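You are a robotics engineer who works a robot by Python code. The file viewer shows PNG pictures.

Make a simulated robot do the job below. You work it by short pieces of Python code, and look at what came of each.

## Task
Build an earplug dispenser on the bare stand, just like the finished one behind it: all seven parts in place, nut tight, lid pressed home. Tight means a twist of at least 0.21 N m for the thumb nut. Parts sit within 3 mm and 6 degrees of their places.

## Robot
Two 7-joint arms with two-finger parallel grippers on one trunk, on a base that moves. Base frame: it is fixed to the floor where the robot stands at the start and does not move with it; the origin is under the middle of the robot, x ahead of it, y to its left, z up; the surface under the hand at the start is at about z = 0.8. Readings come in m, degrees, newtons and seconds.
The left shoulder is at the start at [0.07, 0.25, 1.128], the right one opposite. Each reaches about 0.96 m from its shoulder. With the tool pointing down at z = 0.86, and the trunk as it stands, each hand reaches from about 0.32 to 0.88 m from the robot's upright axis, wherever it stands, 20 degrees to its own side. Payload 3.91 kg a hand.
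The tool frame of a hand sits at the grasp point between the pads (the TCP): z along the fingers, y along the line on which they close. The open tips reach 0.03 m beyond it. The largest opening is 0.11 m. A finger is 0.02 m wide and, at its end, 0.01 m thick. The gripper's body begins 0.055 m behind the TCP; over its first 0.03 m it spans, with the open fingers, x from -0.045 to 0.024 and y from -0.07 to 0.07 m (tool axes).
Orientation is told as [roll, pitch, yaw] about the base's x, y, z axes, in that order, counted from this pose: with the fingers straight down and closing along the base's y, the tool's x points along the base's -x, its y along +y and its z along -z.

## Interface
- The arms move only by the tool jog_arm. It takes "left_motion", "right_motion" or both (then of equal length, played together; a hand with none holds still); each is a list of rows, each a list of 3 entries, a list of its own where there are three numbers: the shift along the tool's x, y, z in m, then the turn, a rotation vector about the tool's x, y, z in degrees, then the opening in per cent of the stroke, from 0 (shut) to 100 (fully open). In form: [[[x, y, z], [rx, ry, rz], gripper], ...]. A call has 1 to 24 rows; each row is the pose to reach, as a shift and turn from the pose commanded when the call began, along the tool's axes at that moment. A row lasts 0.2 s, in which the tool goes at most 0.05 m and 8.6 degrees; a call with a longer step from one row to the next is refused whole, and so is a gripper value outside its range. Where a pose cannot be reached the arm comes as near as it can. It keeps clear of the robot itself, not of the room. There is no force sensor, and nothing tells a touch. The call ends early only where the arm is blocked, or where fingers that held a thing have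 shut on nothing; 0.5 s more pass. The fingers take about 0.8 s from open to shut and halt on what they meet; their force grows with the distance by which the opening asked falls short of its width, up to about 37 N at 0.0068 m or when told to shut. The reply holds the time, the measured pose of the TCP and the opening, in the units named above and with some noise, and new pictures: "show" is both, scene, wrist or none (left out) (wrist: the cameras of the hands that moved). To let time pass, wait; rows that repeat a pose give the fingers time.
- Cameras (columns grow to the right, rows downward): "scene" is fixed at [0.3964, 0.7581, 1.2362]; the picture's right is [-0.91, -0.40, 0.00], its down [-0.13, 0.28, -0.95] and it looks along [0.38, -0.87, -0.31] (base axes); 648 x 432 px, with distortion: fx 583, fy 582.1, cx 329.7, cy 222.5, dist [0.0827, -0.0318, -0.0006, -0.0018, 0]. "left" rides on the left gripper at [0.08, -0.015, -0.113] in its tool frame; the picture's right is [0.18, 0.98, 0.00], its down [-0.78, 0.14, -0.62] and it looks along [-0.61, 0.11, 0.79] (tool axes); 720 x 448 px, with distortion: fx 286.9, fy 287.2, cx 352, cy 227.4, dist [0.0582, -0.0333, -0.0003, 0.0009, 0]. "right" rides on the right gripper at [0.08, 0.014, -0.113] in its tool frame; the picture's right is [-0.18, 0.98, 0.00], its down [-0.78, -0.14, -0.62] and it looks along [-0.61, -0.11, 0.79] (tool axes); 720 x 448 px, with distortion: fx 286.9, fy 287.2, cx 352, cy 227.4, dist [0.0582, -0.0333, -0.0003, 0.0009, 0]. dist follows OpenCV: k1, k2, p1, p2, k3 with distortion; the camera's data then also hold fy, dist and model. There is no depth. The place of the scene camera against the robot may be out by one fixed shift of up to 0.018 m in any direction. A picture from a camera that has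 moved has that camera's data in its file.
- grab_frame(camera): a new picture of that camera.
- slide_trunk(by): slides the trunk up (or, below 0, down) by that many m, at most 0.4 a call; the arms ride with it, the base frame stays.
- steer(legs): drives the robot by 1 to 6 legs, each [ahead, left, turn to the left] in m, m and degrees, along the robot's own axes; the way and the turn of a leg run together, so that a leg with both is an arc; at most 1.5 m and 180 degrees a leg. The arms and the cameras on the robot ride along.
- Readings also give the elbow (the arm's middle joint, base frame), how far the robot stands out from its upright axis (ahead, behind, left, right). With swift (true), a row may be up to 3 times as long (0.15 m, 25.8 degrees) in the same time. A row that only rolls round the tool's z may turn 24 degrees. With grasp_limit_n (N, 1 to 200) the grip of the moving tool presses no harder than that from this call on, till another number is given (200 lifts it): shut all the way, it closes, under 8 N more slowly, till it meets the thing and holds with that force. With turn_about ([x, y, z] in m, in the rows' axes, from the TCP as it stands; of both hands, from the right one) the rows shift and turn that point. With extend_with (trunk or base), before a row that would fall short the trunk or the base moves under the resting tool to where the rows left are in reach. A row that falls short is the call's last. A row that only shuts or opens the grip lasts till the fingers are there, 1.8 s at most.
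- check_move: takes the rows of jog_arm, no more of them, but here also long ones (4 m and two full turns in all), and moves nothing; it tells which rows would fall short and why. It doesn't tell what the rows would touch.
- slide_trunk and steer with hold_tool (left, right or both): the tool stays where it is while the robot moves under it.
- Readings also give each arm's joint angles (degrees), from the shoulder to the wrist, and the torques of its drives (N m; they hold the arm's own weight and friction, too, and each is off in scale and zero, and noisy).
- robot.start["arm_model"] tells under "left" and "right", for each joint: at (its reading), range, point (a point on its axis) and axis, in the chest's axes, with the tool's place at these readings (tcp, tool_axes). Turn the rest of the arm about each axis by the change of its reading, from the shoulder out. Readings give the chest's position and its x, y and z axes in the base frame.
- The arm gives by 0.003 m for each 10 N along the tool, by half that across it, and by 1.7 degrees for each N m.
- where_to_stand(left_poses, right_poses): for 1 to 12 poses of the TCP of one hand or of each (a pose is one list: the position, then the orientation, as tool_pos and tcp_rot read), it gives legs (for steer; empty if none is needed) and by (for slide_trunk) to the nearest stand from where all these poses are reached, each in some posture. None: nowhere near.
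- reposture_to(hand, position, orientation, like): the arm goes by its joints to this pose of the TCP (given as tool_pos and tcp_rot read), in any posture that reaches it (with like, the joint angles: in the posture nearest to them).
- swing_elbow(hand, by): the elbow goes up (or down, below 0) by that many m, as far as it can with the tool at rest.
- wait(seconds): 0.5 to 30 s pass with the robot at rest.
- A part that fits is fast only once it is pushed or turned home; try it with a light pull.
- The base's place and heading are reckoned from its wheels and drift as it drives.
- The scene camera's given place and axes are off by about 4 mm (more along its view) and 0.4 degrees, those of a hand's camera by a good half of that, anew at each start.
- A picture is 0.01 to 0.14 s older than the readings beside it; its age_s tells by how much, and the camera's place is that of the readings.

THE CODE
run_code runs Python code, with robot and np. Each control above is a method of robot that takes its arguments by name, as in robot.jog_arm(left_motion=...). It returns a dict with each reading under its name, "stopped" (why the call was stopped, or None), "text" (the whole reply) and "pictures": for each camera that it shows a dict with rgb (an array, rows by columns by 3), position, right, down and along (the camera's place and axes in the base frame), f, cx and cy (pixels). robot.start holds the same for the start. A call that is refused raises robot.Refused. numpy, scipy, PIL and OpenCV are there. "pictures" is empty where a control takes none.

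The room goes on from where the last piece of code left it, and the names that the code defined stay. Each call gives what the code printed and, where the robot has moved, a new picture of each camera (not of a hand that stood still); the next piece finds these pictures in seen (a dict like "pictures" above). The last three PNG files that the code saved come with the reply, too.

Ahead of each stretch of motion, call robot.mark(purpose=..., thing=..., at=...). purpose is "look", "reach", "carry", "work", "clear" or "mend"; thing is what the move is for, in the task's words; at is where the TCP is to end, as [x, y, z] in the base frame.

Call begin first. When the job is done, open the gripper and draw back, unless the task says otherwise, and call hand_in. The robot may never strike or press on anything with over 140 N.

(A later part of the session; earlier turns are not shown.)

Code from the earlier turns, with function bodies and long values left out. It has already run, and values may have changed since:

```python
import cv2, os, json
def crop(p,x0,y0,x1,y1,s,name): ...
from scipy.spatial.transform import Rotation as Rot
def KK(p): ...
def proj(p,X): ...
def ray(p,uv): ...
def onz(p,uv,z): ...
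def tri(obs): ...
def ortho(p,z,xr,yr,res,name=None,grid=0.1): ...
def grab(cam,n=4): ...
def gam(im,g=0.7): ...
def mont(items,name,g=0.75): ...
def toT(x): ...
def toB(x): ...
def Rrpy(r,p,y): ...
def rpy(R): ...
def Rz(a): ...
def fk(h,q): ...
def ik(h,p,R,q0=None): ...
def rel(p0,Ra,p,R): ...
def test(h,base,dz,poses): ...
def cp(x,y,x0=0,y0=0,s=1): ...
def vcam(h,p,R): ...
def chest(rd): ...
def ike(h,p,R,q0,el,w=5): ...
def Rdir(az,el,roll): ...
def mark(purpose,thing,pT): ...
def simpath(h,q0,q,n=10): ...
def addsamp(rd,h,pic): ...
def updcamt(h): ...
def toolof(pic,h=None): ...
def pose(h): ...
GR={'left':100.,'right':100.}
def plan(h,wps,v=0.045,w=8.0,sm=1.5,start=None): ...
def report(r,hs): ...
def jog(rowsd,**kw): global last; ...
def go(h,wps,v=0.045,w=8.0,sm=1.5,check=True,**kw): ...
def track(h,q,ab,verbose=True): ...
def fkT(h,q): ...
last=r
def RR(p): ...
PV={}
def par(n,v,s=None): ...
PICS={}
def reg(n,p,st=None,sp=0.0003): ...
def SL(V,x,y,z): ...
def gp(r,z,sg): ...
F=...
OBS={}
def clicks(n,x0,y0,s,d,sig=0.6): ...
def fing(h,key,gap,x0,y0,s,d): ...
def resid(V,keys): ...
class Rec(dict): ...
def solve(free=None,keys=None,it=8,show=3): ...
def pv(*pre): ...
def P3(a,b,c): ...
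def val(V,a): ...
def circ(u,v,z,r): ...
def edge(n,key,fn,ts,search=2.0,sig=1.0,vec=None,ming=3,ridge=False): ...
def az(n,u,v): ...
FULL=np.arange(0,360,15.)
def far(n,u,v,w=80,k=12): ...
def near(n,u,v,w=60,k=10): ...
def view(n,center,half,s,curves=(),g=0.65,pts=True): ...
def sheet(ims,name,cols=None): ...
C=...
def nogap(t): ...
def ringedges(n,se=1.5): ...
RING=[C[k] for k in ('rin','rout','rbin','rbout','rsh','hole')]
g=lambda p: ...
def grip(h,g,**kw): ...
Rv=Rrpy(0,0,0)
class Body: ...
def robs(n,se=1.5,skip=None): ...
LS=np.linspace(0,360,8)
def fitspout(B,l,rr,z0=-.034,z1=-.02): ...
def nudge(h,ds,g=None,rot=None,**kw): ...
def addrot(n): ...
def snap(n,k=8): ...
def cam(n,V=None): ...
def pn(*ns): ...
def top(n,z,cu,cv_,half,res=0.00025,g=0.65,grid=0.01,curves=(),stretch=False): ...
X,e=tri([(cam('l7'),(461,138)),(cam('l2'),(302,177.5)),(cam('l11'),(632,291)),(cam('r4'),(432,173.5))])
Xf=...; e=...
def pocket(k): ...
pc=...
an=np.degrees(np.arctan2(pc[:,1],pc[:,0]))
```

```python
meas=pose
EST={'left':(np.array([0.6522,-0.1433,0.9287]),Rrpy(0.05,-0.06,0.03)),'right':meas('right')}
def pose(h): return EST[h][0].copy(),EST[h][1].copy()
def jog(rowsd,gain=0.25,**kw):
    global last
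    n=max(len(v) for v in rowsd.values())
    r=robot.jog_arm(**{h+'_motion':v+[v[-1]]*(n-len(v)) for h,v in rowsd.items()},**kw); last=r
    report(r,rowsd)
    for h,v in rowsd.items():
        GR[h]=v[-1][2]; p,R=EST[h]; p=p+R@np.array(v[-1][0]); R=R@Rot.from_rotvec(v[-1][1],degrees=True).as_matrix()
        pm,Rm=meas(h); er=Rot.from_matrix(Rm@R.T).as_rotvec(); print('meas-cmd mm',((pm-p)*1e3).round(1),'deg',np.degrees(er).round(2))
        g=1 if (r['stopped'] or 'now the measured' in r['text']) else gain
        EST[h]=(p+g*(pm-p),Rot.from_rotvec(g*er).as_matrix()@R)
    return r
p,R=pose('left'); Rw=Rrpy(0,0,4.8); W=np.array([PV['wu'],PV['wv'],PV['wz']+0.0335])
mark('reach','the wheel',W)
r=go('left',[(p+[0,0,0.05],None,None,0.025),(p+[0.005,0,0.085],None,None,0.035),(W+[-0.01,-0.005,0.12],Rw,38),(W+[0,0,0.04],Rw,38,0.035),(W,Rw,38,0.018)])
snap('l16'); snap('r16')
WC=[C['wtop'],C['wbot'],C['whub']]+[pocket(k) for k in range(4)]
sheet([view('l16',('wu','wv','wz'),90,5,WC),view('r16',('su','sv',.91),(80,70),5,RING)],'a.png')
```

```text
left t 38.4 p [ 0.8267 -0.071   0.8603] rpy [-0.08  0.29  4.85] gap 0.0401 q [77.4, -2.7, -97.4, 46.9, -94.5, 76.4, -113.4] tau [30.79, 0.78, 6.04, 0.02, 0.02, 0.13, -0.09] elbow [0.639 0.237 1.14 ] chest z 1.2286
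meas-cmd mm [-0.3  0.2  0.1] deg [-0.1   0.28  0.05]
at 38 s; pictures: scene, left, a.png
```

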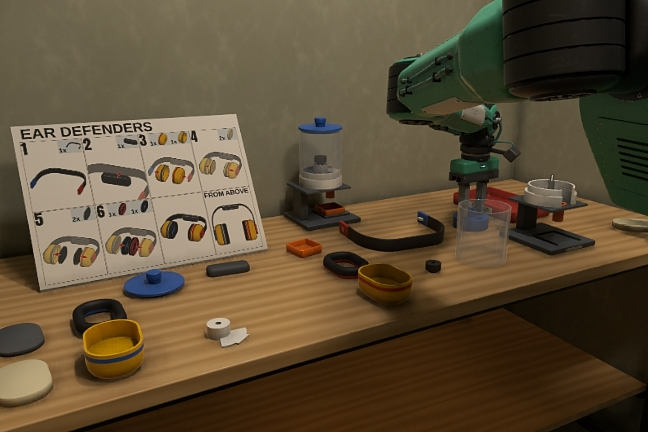

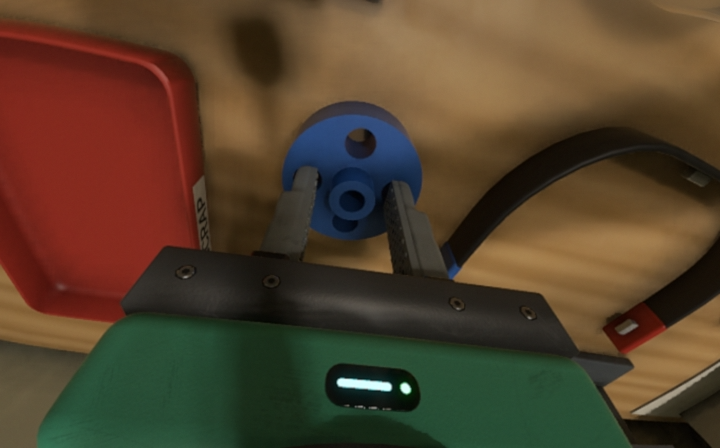

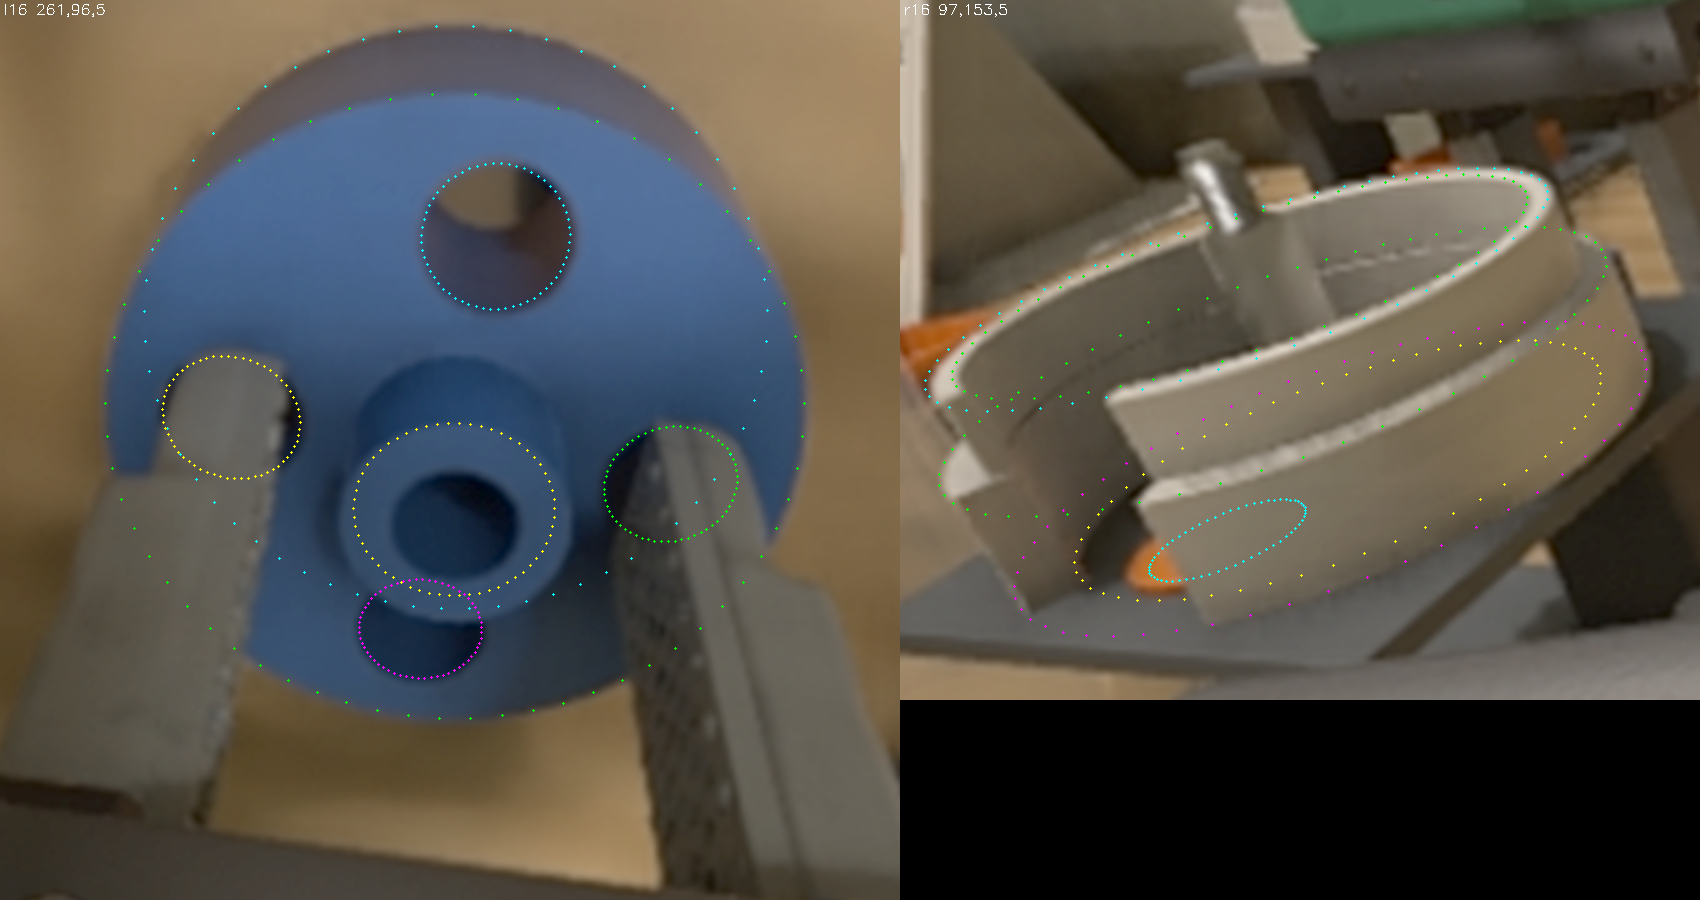

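```python
PV['whr']=.0123; PV['whz']=.842; par('wbr',.0067); C['wbore']=circ('wu','wv','whz','wbr')
for se in (2.5,1.5):
    n='l16'; edge(n,'wtop',C['wtop'],np.r_[-30:40:10,95:266:10],se); edge(n,'wbot',C['wbot'],near(n,'wu','wv'),se,vec=(1,0,-1)); edge(n,'whub',C['whub'],np.r_[70:291:15],se,ming=1.5); edge(n,'wbore',C['wbore'],FULL,se)
    edge(n,'pk2',pocket(2),FULL,se); solve(it=2)
pv('w*','ztab','l16_0','l16_1','l16_2')
r=grip('left',0,grasp_limit_n=30)
assert 0.018<r['left_finger_gap']<0.027
p,R=pose('left'); SP=np.array([PV['su'],PV['sv'],0])
mark('carry','the dosing wheel',SP+[0,0,0.951])
r=go('left',[(p+[0,0,0.03],None,None,0.025),(p+[-0.01,-0.005,0.175],None,None),(SP+[0,0,1.035],Rv,None,0.04),(SP+[0,0,1.011],Rv,None,0.02)])
snap('l17');snap('r17')
p2,_=pose('left'); B=Body('A17',np.array([PV['wu'],PV['wv'],PV['wz']])+p2-p)
wH=lambda V:V['ztab']-V['wz']; whH=lambda V:V['whz']-V['wz']
cs=[B.circ(0,'wr'),B.circ(wH,'wr'),B.circ(whH,'whr'),B.circ(whH,'wbr')]
sheet([view('l17',('su','sv',.95),(90,100),4,cs+RING[:4]),view('r17',('su','sv',.94),(110,100),4,cs+RING[:4])],'a.png')
```

```text
rms px 0.30 [(1.38, ('l1', 'whub')), (1.31, ('l8', 'nut')), (1.18, ('r1', 'dFL'))]
rms px 0.30 [(1.39, ('l1', 'whub')), (1.31, ('l8', 'nut')), (1.18, ('r1', 'dFL'))]
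ztab=801.7(0.7)  wu=826.8(0.6)  wv=-71.2(0.4)  wz=827.0(0.8)  wr=40.2(0.2)  whz=842.8(0.8)  whr=12.5(0.2)  wa=90.0(5.4)  wpr=25.8(0.2)  wph=8.0(0.1)  l16_0=0.0(0.4)  l16_1=-0.0(0.4)  l16_2=-0.2(0.5)  wbr=6.9(0.1)
left t 39.1 p [ 0.8282 -0.0709  0.86  ] rpy [0.1  0.28 4.81] gap 0.0241 q [77.4, -2.9, -97.4, 46.5, -94.5, 76.5, -113.6] tau [30.39, -0.67, 6.12, 0.29, -0.02, 0.14, -0.05] elbow [0.638 0.235 1.135] chest z 1.2287
meas-cmd mm [ 1.3  0.3 -0.2] deg [ 0.1   0.22 -0.  ]
left t 41.8 p [ 0.6747 -0.1424  1.0113] rpy [-0.09  0.05  0.31] gap 0.024 q [89.1, -3.8, -92.9, 74.5, -90.2, 86.7, -90.5] tau [27.58, 1.33, 10.07, -0.65, -0.08, 0.18, 0.01] elbow [0.644 0.231 1.222] chest z 1.2286
meas-cmd mm [1.5 0.4 0.3] deg [-0.09  0.05  0.31]
at 42 s; pictures: scene, left, a.png
```

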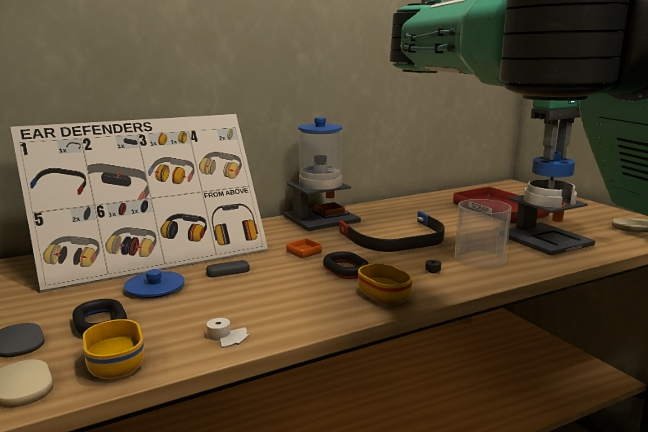

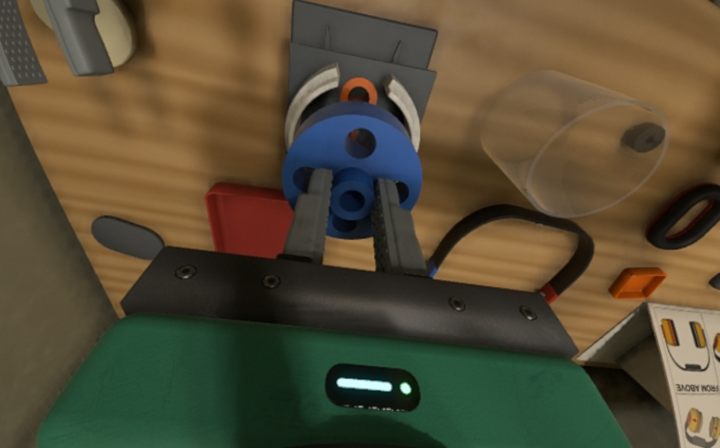

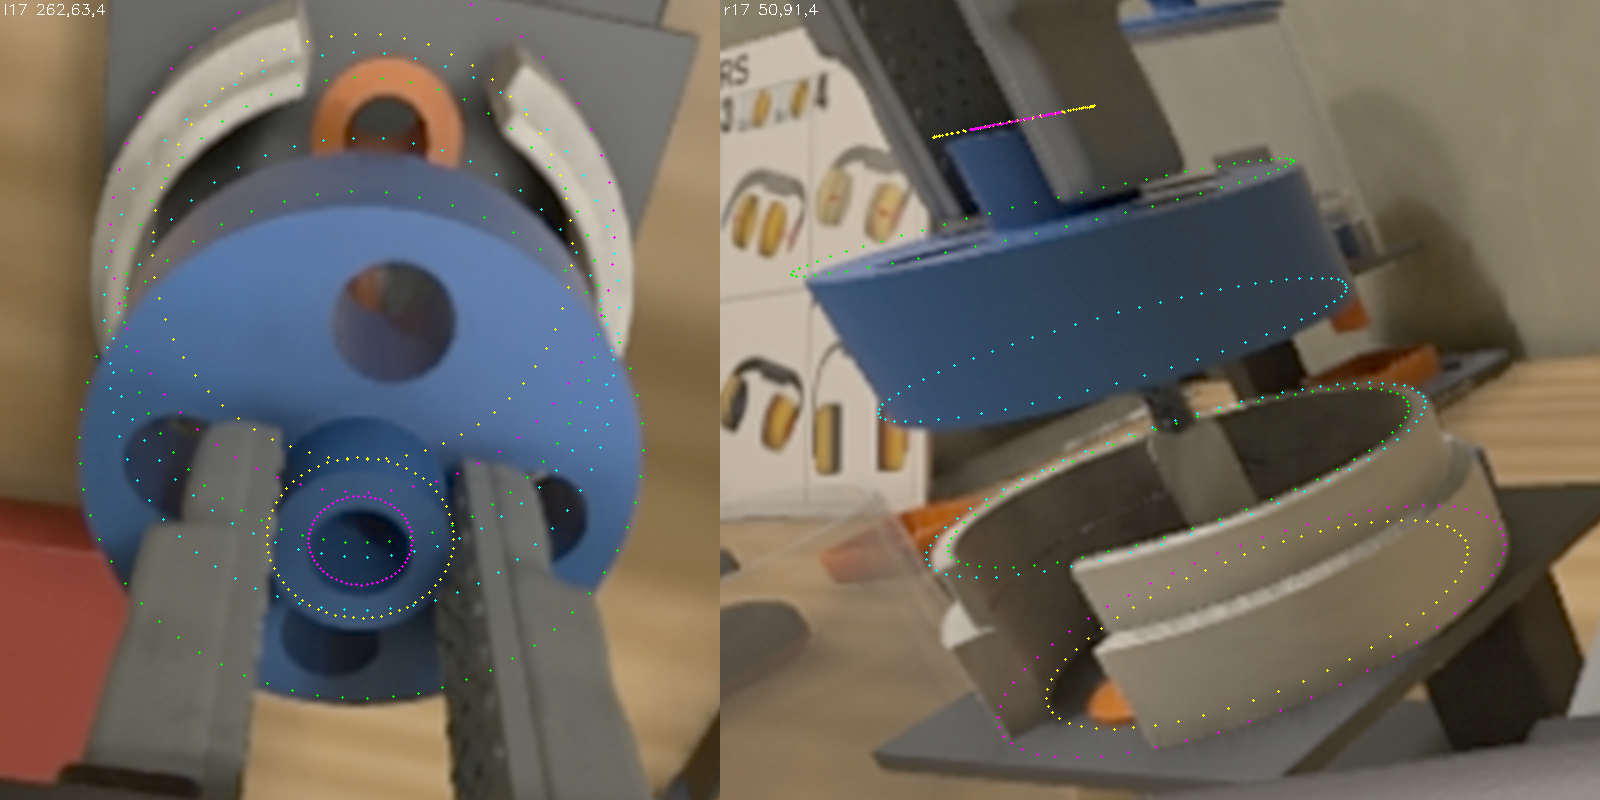

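```python
def anchorR(n,se=1.5,rin=(215,345)):
    if rin: edge(n,'rin',C['rin'],np.linspace(*rin,16),se,vec=(1,1,1))
    edge(n,'rbout',C['rbout'],nogap(near(n,'su','sv',70,14)),se,ming=1.5,vec=(-1,0,1)); edge(n,'rsh',C['rsh'],nogap(near(n,'su','sv',50,14)),se,vec=(-1,-1,-1))
    edge(n,'deckF',lambda V,t:SL(V,V['dxf'],V['dw']*t,V['zd']-V['dth']),np.linspace(-.2,.9,6),se,vec=(1,0,-1))
    edge(n,'deckL',lambda V,t:SL(V,t,V['dw'],V['zd']),np.linspace(-.05,-.03,5),se)
    for key,r_,sg,z0,z1 in (('gR','rm',-1,.914,.924),('gR2','ro',-1,.901,.909),('gL','ro',1,.901,.909)):
        edge(n,key,lambda V,t,r_=r_,sg=sg:SL(V,-V[r_]*np.cos(V['ga']),sg*V[r_]*np.sin(V['ga']),t),np.linspace(z0,z1,5),se)
def anchorL(n,se=2,lo=125):
    T=np.r_[lo:156:4,206:361-lo:4]
    edge(n,'rin',C['rin'],T,se,vec=(1,1,1)); edge(n,'rbout',C['rbout'],T,se,vec=(-1,-1,0)); edge(n,'rsh',C['rsh'],T,se,vec=(-1,-1,-1))
def fitwheel(B,l,rr,ses=(5,2.5,1.5)):
    for se in ses:
        anchorL(l,min(se,3),135); anchorR(rr,min(se,2))
        n=l; edge(n,'Atop',B.circ(0,'wr'),np.r_[-10:20:10,60:301:10],se); edge(n,'Abot',B.circ(wH,'wr'),B.az(n)+np.linspace(-45,45,8),se); edge(n,'Abore',B.circ(whH,'wbr'),FULL,se)
        n=rr; edge(n,'Abot',B.circ(wH,'wr'),B.az(n)+np.linspace(-75,75,14),se,vec=(1,0,-1)); edge(n,'Atop',B.circ(0,'wr'),B.az(n)+np.r_[-75:-20:8,30:75:8],se)
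        for sg in (1,-1): edge(n,f'As{sg}',B.sil(n,'wr',sg,-.022,-.003),LS,se)
        solve(it=3,free=B.names()+pn(l,rr))
    solve(it=2); pv(B.pre+'*','su','sv','zd',l+'_0',l+'_1',l+'_2')
    bot=B.pt(PV,0,0,wH(PV)); print('bottom-axis',(bot-F['tip'](PV))*1e3)
    cs=[B.circ(0,'wr'),B.circ(wH,'wr'),B.circ(whH,'whr'),B.circ(whH,'wbr')]
    sheet([view(l,('su','sv',.95),(90,100),4,cs),view(rr,('su','sv',.94),(110,100),4,cs)],'a.png')
fitwheel(B,'l17','r17')
```

```text
rms px 1.17 [(2.82, ('r17', 'Atop')), (2.69, ('l17', 'Abot')), (1.5, ('l17', 'Atop'))]
rms px 0.49 [(1.11, ('r17', 'Atop')), (0.85, ('r17', 'Abot')), (0.77, ('r17', 'As1'))]
rms px 0.39 [(0.78, ('r17', 'As1')), (0.75, ('r17', 'Abot')), (0.55, ('r17', 'deckL'))]
rms px 0.30 [(1.46, ('l1', 'whub')), (1.42, ('l8', 'nut')), (1.18, ('r1', 'dFL'))]
su=673.5(0.4)  sv=-142.9(0.3)  zd=890.0(0.4)  l17_0=-0.9(0.3)  l17_1=-0.2(0.3)  l17_2=-0.5(0.5)  A17u=674.0(0.4)  A17v=-142.9(0.3)  A17z=977.1(0.5)  A17a=-3.3(5.3)  A17b=1.8(6.3)
bottom-axis [ 0.5664 -0.0392  5.2004]
at 42 s; pictures: a.png
```

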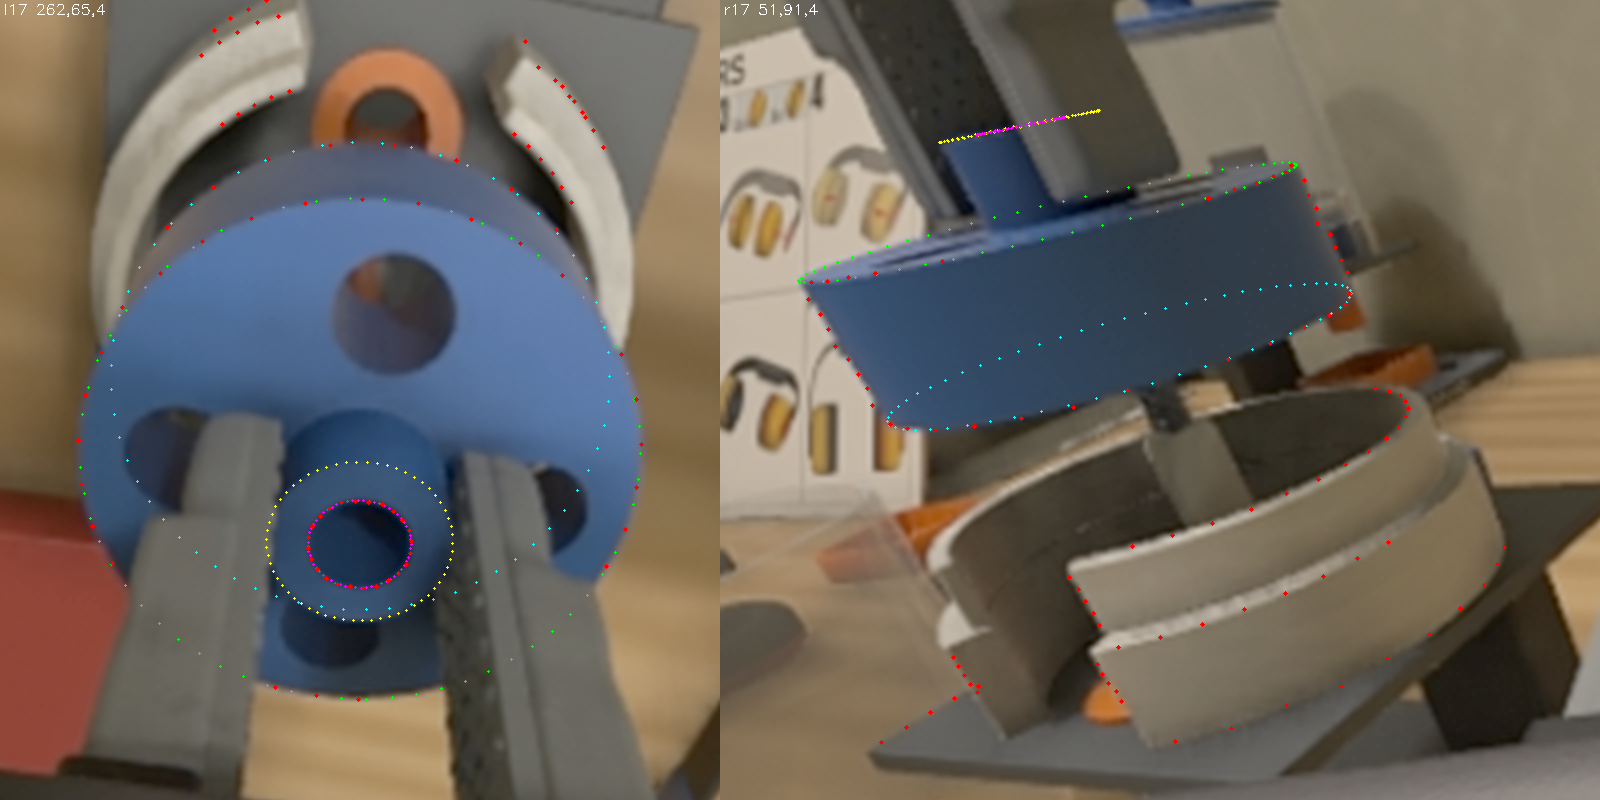

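```python
def inhand(a,b,box):
    x0,y0,x1,y1=box; g=lambda p:cv2.cvtColor(PICS[p]['rgb'][y0:y1,x0:x1],cv2.COLOR_RGB2GRAY).astype(np.float32)
    try: cc,M=cv2.findTransformECC(g(a),g(b),np.eye(2,3,dtype=np.float32),cv2.MOTION_TRANSLATION); return cc,M[:,2]
    except Exception as e: return 0,np.array([9,9.])
r=nudge('left',[(-.5,0,-3),(-.6,0,-8),(-.6,0,-13),(-.6,0,-17),(-.6,0,-21)])
snap('l18');snap('r18'); cc,sh=inhand('l17','l18',(335,120,385,215)); print(cc,sh)
dz=meas('left')[0][2]-pose('left')[0][2]
B=Body('A18',np.array([PV['A17'+k] for k in 'uvz'])+[-.0006,0,-.021]); fitwheel(B,'l18','r18',(3,1.5))
```

```text
left t 43.1 p [ 0.6735 -0.1423  0.9899] rpy [-0.13  0.05  0.4 ] gap 0.024 q [87.6, -3.9, -94.1, 74.2, -91.3, 85.3, -90.6] tau [28.68, 0.32, 9.39, 0.1, -0.07, 0.1, -0.11] elbow [0.644 0.227 1.21 ] chest z 1.2286
meas-cmd mm [ 0.5  0.5 -0.2] deg [-0.11  0.04  0.32]
moved mm [ -0.4831   0.1125 -21.0456]
0.9667856884870648 [-0.3057 -0.3237]
rms px 0.65 [(1.44, ('r18', 'As-1')), (1.25, ('l18', 'rbout')), (1.12, ('r18', 'Atop'))]
rms px 0.32 [(0.8, ('r18', 'As1')), (0.55, ('r18', 'deckL')), (0.46, ('l18', 'rbout'))]
rms px 0.31 [(1.46, ('l8', 'nut')), (1.46, ('l1', 'whub')), (1.19, ('r1', 'dFL'))]
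su=673.6(0.4)  sv=-142.8(0.2)  zd=890.0(0.4)  l18_0=-0.1(0.3)  l18_1=-0.4(0.3)  l18_2=-0.1(0.4)  A18u=673.8(0.4)  A18v=-143.1(0.3)  A18z=956.1(0.4)  A18a=-2.5(5.4)  A18b=6.1(6.5)
bottom-axis [  0.2572  -0.3831 -15.8139]
at 43 s; pictures: scene, left, a.png
```

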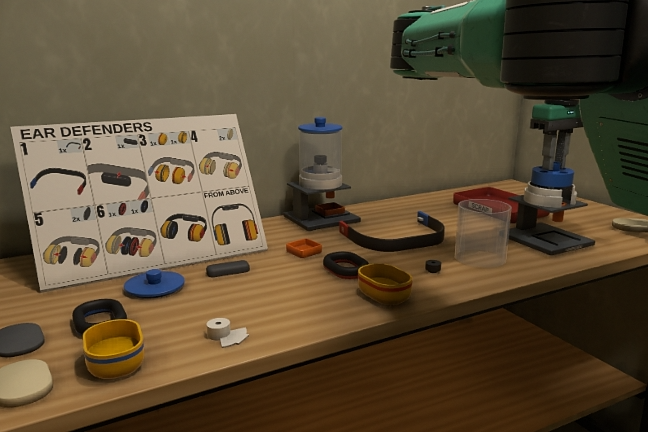

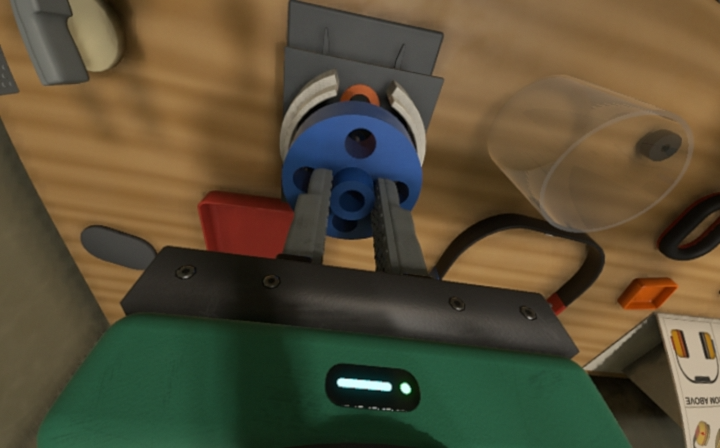

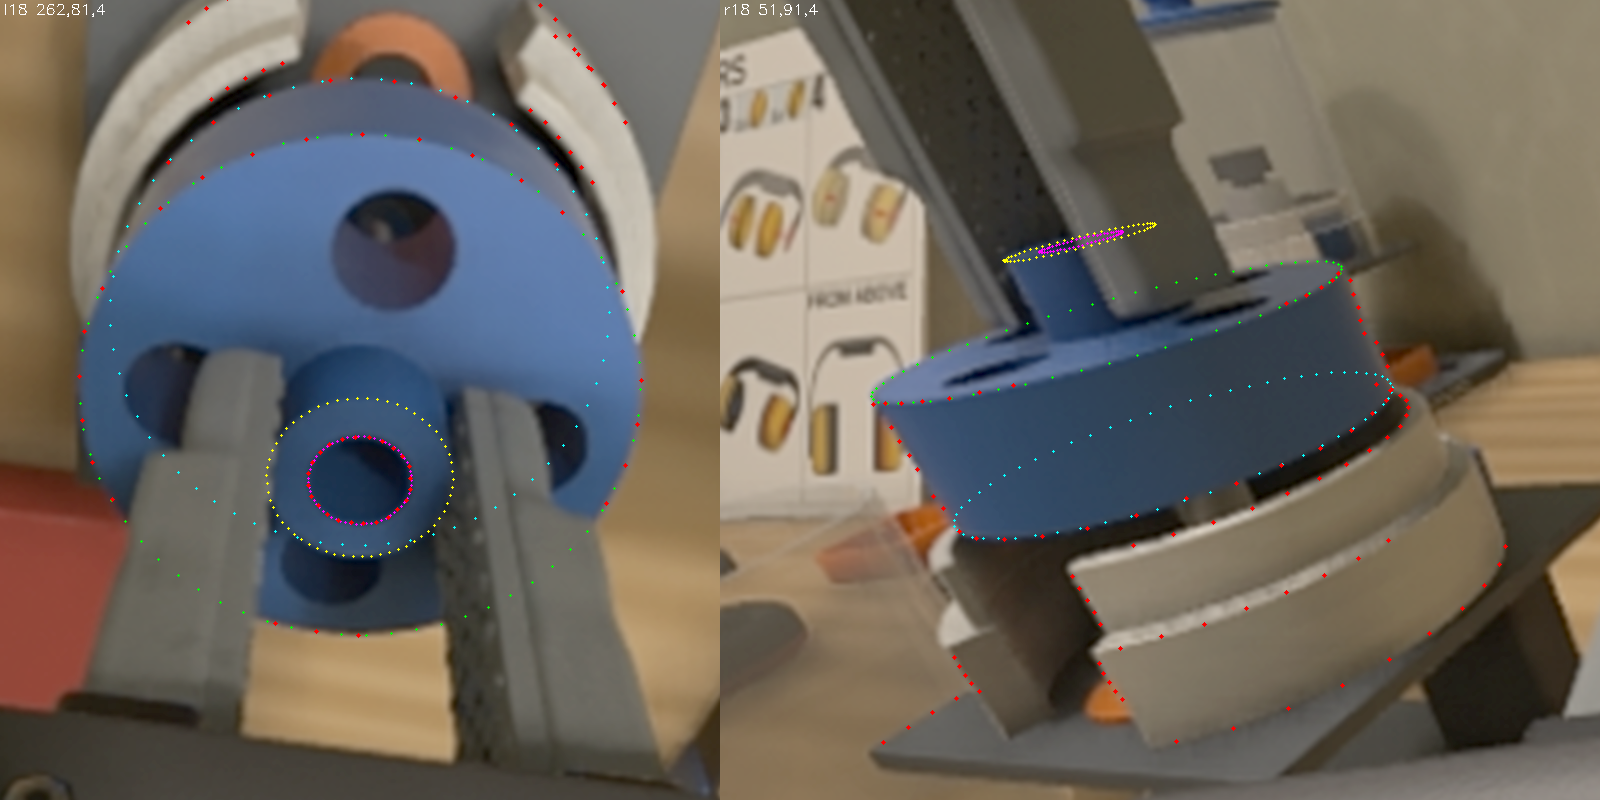

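```python
r=nudge('left',[(-.2,.3,-5),(-.2,.3,-14),(-.2,.3,-23),(-.2,.3,-31),(-.2,.3,-36),(-.2,.3,-38)])
snap('l19'); cc,sh=inhand('l18','l19',(335,120,385,175)); print(cc,sh)
if np.abs(sh).max()<1.5:
    mark('clear','the dosing wheel',SP+[0,0,1.01])
    r=grip('left',32)
snap('l20');snap('r20')
B=Body('A20',[PV['su'],PV['sv'],.918])
cs=[B.circ(0,'wr'),B.circ(wH,'wr'),B.circ(whH,'whr'),B.circ(whH,'wbr')]
sheet([view('l20',('su','sv',.92),(90,90),4,cs),view('r20',('su','sv',.92),(80,60),6,cs)],'a.png')
sheet([top(n,0.8045,PV['hu']-.012,PV['hv']-.008,0.05,0.0002) for n in ('l8','l9','l2')],'b.png')
```

```text
left t 44.5 p [ 0.6721 -0.142   0.9522] rpy [-0.19 -0.01  0.36] gap 0.024 q [84.8, -4.1, -96.2, 73.5, -93.5, 82.6, -90.7] tau [26.0, -0.27, 9.0, 0.64, 0.1, 0.32, -0.11] elbow [0.644 0.226 1.193] chest z 1.2287
meas-cmd mm [-0.8  0.3  0.1] deg [-0.14 -0.03  0.21]
moved mm [ -0.4074   0.3874 -37.9677]
0.9890508676385357 [-0.0294  0.3557]
left t 45.1 p [ 0.6712 -0.1418  0.9506] rpy [-0.13  0.1   0.34] gap 0.0351 q [84.7, -4.2, -96.3, 73.3, -93.5, 82.6, -90.9] tau [27.84, -0.13, 9.49, 0.17, -0.04, 0.25, -0.1] elbow [0.643 0.224 1.187] chest z 1.2286
meas-cmd mm [-1.5  0.4 -1.4] deg [-0.04  0.08  0.13]
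at 45 s; pictures: scene, left, a.png, b.png
```

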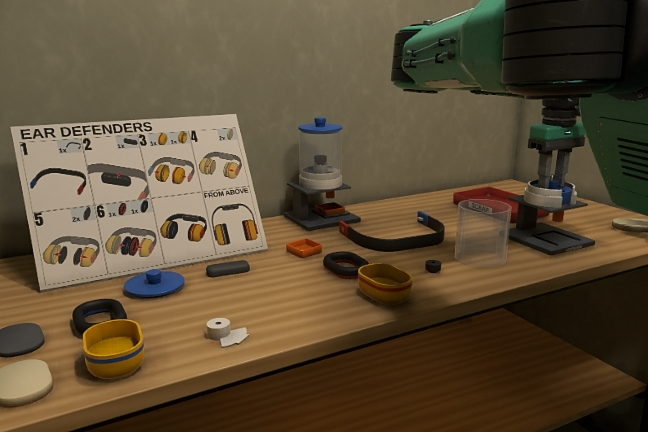

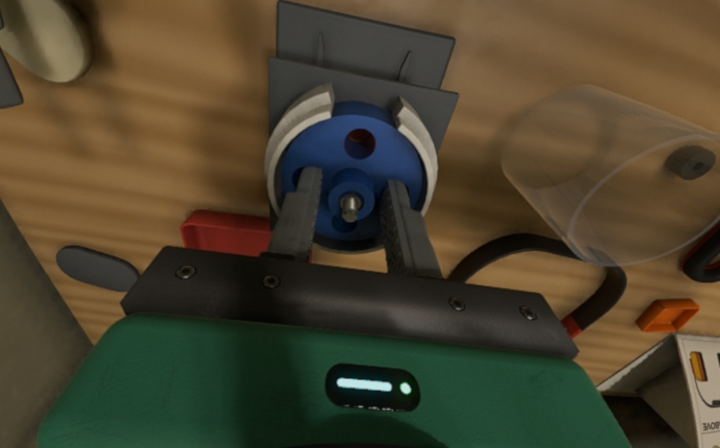

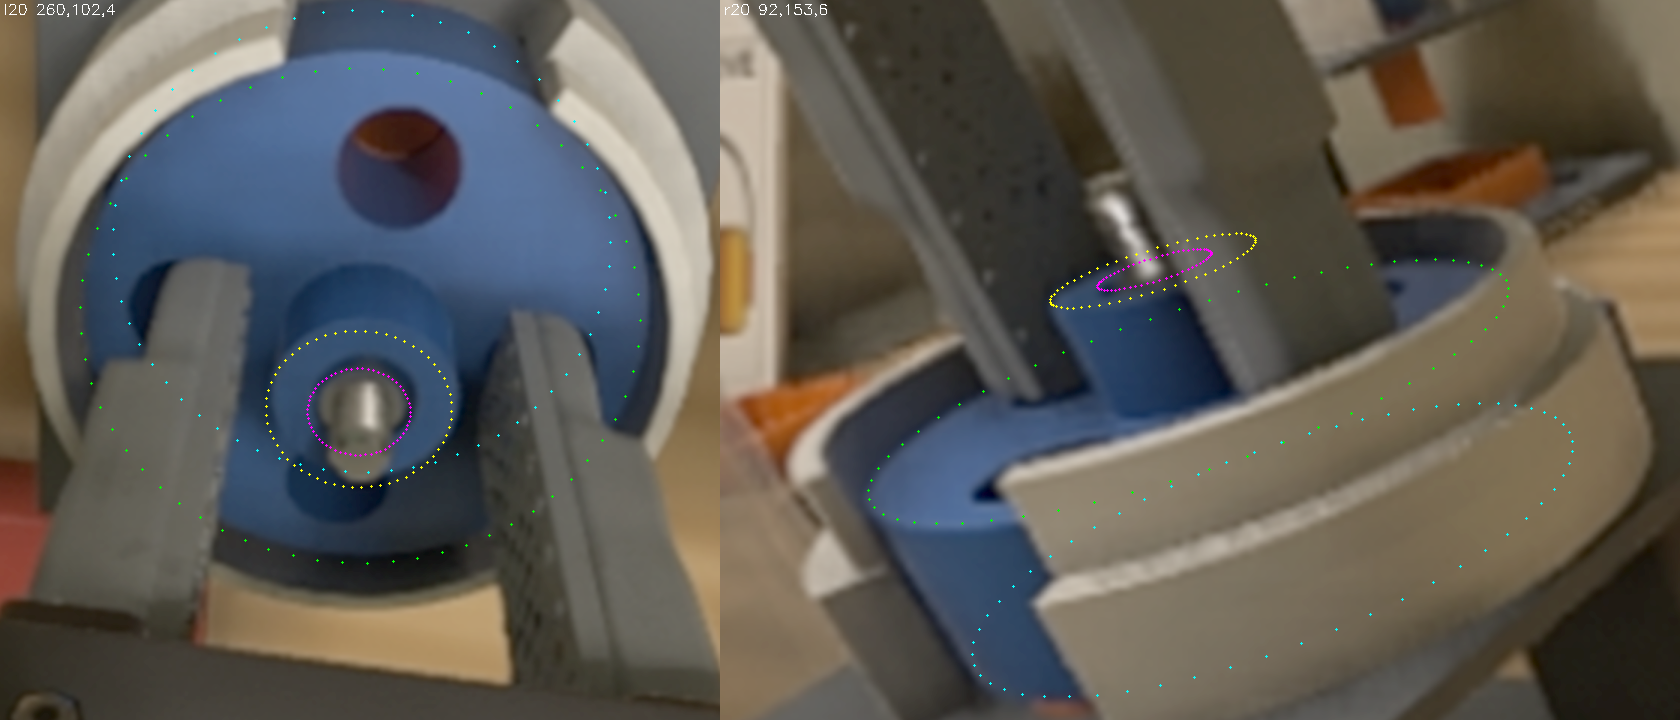

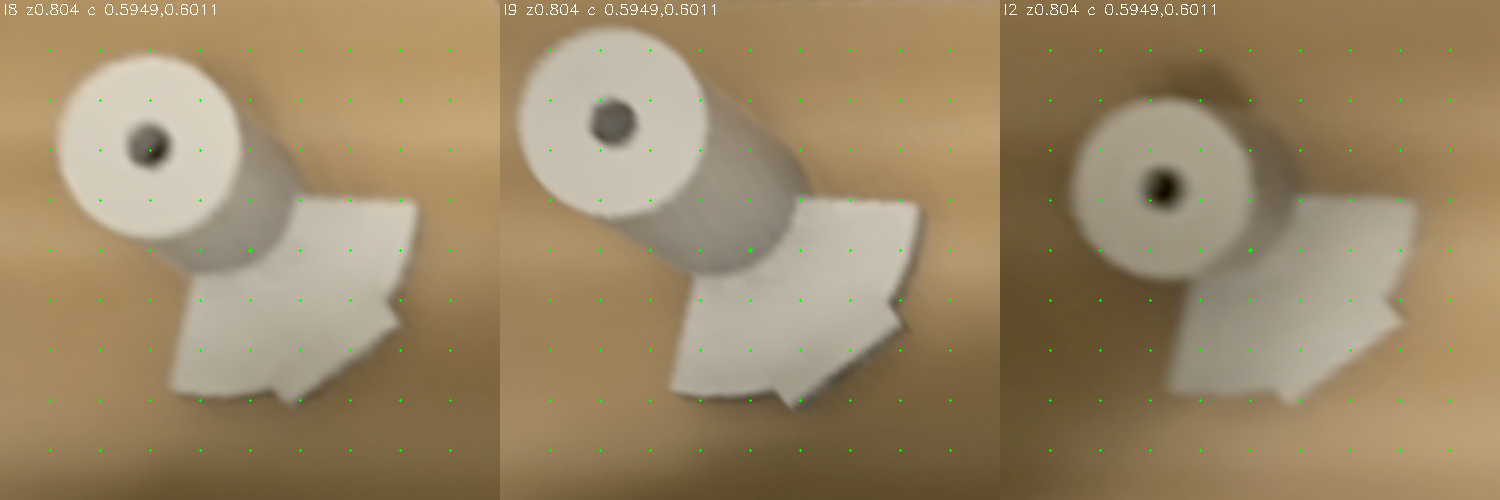

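```python
p,R=pose('left'); Rs=Rrpy(0,0,36.5); H=np.array([PV['hu'],PV['hv'],0.838])
wps=[(p+[0,0,0.04],None,None,0.025),(p+[0,0.03,0.07],None,36),(H+[0.01,-0.25,0.16],Rrpy(0,0,25),45),(H+[0,-0.01,0.07],Rs,45),(H+[0,0,0.035],Rs,45,0.03),(H,Rs,45,0.02)]
rows,ab=plan('left',wps,v=0.049); cpos,cR=chest(last); o=track('left',last['left_joint angles'],ab,False); print(len(rows),o[-1],max(x[1][1] for x in o))
mark('reach','the shield',H)
r=go('left',wps,v=0.049)
snap('l21');snap('r21')
par('hhr',.0045); C['hhole']=circ('hu','hv','hz','hhr')
sheet([view('l21',('hu','hv',.81),(80,90),5,[C['htop'],C['hhole']]),view('r21',('su','sv',.93),(60,55),8,cs+[circ('su','sv','zt',.004)])],'a.png')
```

```text
22 (array([  77.8039,   94.5963, -111.3003,  109.91  , -101.5806,   58.4037, -114.2411]), array([0.3242, 0.7451, 1.2252]), array([0.6069, 0.6091, 1.028 ])) 0.7479728270820489
left t 50.5 p [0.6093 0.6098 0.8383] rpy [ 0.02  0.09 36.27] gap 0.05 q [75.0, 94.5, -108.4, 110.1, -101.5, 58.5, -114.1] tau [7.44, 7.24, 7.82, 1.54, -0.07, 0.24, -0.06] elbow [0.325 0.747 1.226] chest z 1.2274
meas-cmd mm [2.4 0.7 0.3] deg [-0.04  0.08 -0.23]
at 51 s; pictures: scene, left, a.png
```

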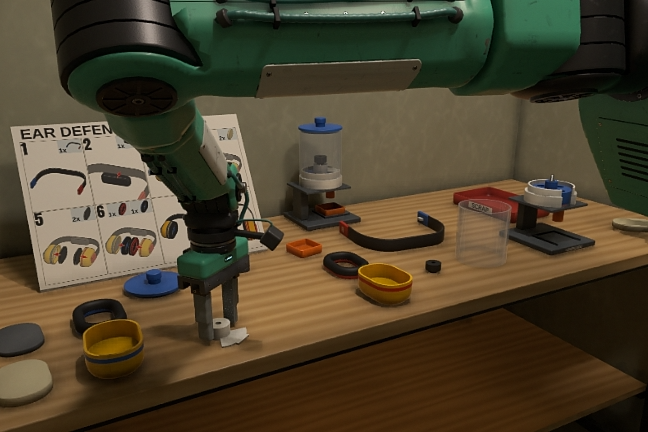

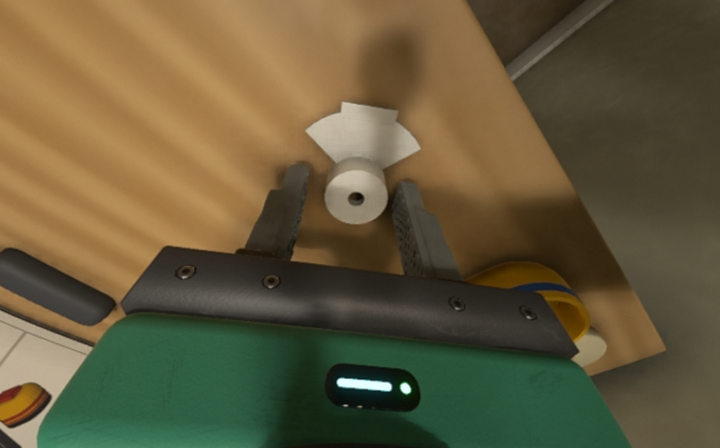

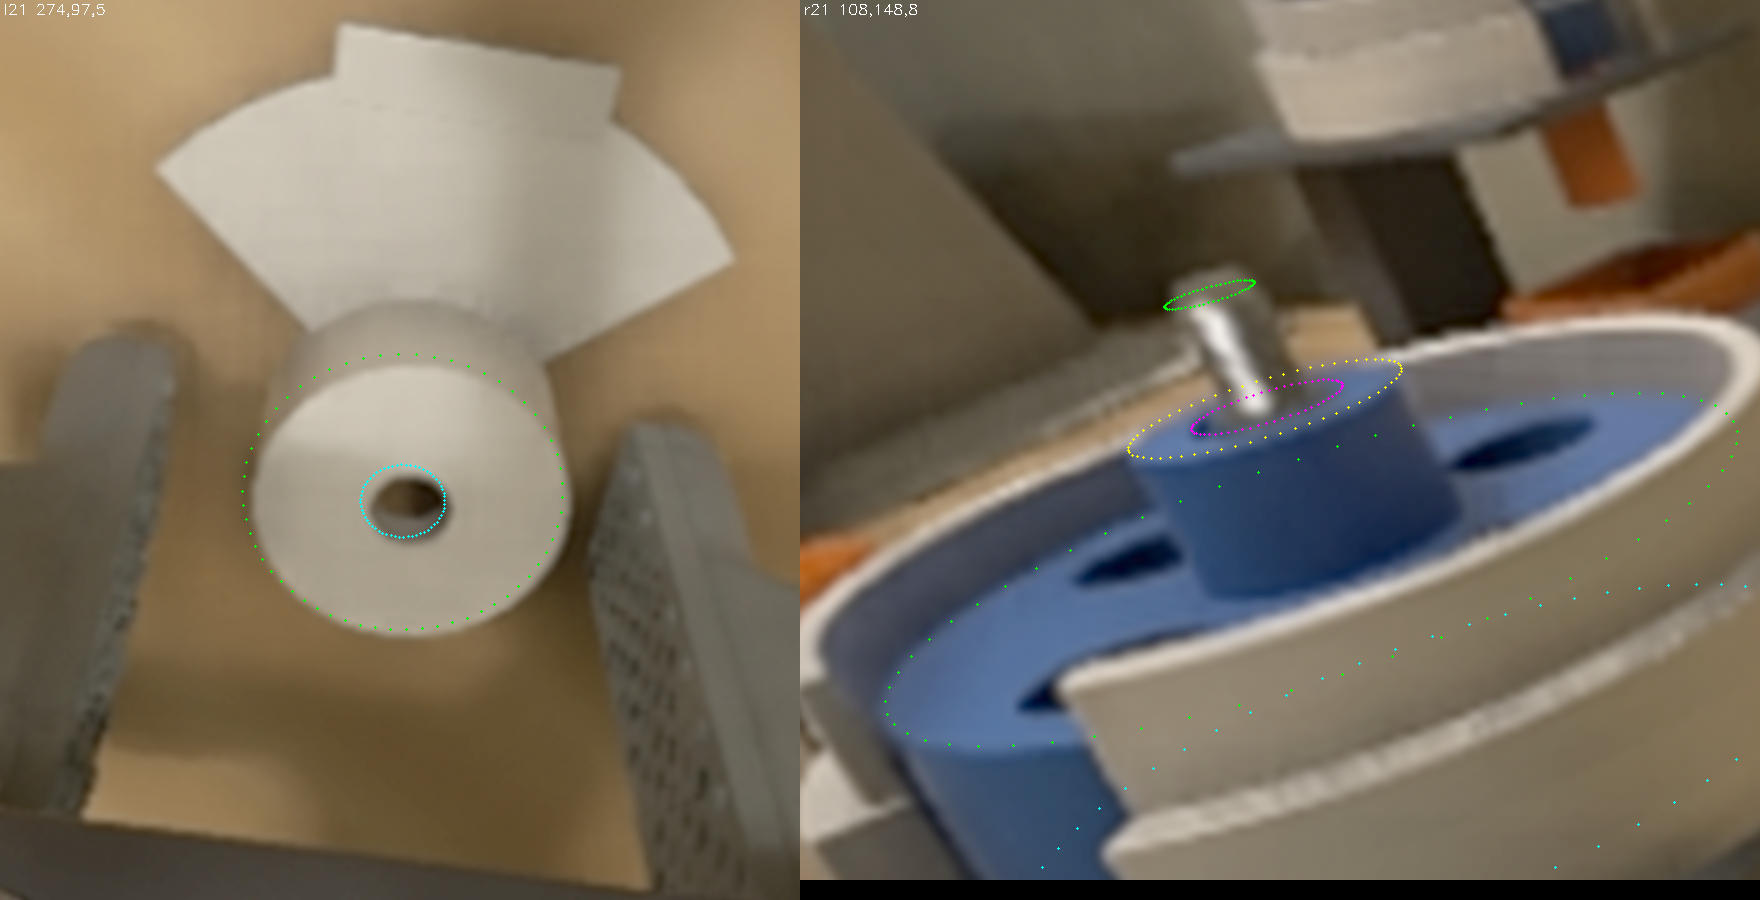

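```python
par('ha',np.radians(36.9)); par('hpz',.8045); par('htx',.0455); par('htw',.0138); par('hsx',.026); par('hsy',.031); par('studr',.004)
def HL(V,x,y): c,s=np.cos(V['ha']),np.sin(V['ha']); return np.array([V['hu']+c*x-s*y,V['hv']+s*x+c*y,V['hpz']])
F.update(tabR=lambda V:HL(V,-V['htx'],-V['htw']),tabL=lambda V:HL(V,-V['htx'],V['htw']),secR=lambda V:HL(V,-V['hsx'],-V['hsy']),secL=lambda V:HL(V,-V['hsx'],V['hsy']))
clicks('l21',274,97,5,dict(tabR=(341,22),tabL=(622,68),secR=(155,169),secL=(736,261)))
for n,d in (('l8',dict(tabR=(401,323),tabL=(291,406),secR=(418,202),secL=(169,389))),('l9',dict(tabR=(402,324),tabL=(291,408),secR=(419,204),secL=(170,389)))):
    for k,(x,y) in d.items(): OBS[(n,k)]=(n,F[k],proj(cam(n),np.array([[.5949+(250-y)*2e-4,.6011+(250-x)*2e-4,.8045]])),None,.6)
r=grip('left',0,grasp_limit_n=20)
assert 0.028<r['left_finger_gap']<0.036
p,R=pose('left'); SP=np.array([PV['su'],PV['sv'],0])
mark('carry','the shield',SP+[0,0,0.955])
r=go('left',[(p+[0,0,0.035],None,None,0.03),(p+[0.005,-0.05,0.12],None,None),(SP+[-0.02,0.28,1.005],Rrpy(0,0,8),None),(SP+[0,0.015,1.005],Rv,None),(SP+[0,0,0.997],Rv,None,0.025),(SP+[0,0,0.986],Rv,None,0.015)],v=0.049)
snap('l22');snap('r22')
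def ssil(n,r_,sg,z0,z1):
    c=cam(n)['position']; D=np.hypot(c[0]-PV['su'],c[1]-PV['sv']); a=np.radians(az(n,'su','sv'))+sg*np.arccos(val(PV,r_)/D)
    return lambda V,t:SL(V,val(V,r_)*np.cos(a),val(V,r_)*np.sin(a),z0+(z1-z0)*t/360)
for se in (3,1.5):
    n='l21'; edge(n,'htop',C['htop'],FULL,se,vec=(0,0,-1)); edge(n,'hhole',C['hhole'],FULL[::2],se,vec=(1,1,1)); edge(n,'hbase',circ('hu','hv','hpz','hR'),np.linspace(175,260,8),se,ming=1.5)
    anchorR('r21'); solve(it=2)
pv('h*')
B=Body('A22',[PV['su']-.001,PV['sv'],.970]); hH=lambda V:V['ztab']-V['hz']; hP=lambda V:V['hpz']-V['hz']
cs=[B.circ(0,'hR'),B.circ(0,'hhr'),B.circ(hH,'hR')]
sheet([view('l22',('su','sv',.94),(80,95),5,cs+RING[:1]),view('r22',('su','sv',.94),(85,75),6,cs+RING[:1])],'a.png')
```

```text
left t 51.9 p [0.6093 0.609  0.8399] rpy [ 0.26 -0.01 36.31] gap 0.0336 q [75.0, 94.4, -108.2, 110.1, -101.7, 58.8, -113.9] tau [7.85, 7.57, 6.72, 0.78, 0.06, 0.23, -0.24] elbow [0.324 0.745 1.226] chest z 1.2275
meas-cmd mm [ 1.8 -0.3  1.8] deg [ 0.22  0.13 -0.14]
left t 57.1 p [ 0.673  -0.1426  0.9855] rpy [-0.01  0.26 -0.14] gap 0.0336 q [86.9, -4.0, -93.8, 73.9, -91.9, 85.6, -91.1] tau [27.79, 0.37, 9.37, -0.88, 0.06, 0.24, -0.17] elbow [0.643 0.227 1.208] chest z 1.2282
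meas-cmd mm [-0.6  0.2 -0.5] deg [-0.01  0.26 -0.14]
rms px 0.30 [(1.46, ('l8', 'nut')), (1.46, ('l1', 'whub')), (1.2, ('r1', 'dFL'))]
rms px 0.30 [(1.46, ('l8', 'nut')), (1.46, ('l1', 'whub')), (1.2, ('r1', 'dFL'))]
hx=-26.3(0.2)  hr=11.3(0.1)  hu=607.5(0.6)  hv=610.3(0.7)  hz=819.6(0.9)  hR=17.0(0.1)  hhr=4.3(0.2)  ha=650.2(3.8)  hpz=802.6(0.9)  htx=43.6(0.3)  htw=14.0(0.2)  hsx=26.2(0.3)  hsy=31.3(0.2)
at 57 s; pictures: scene, left, a.png
```

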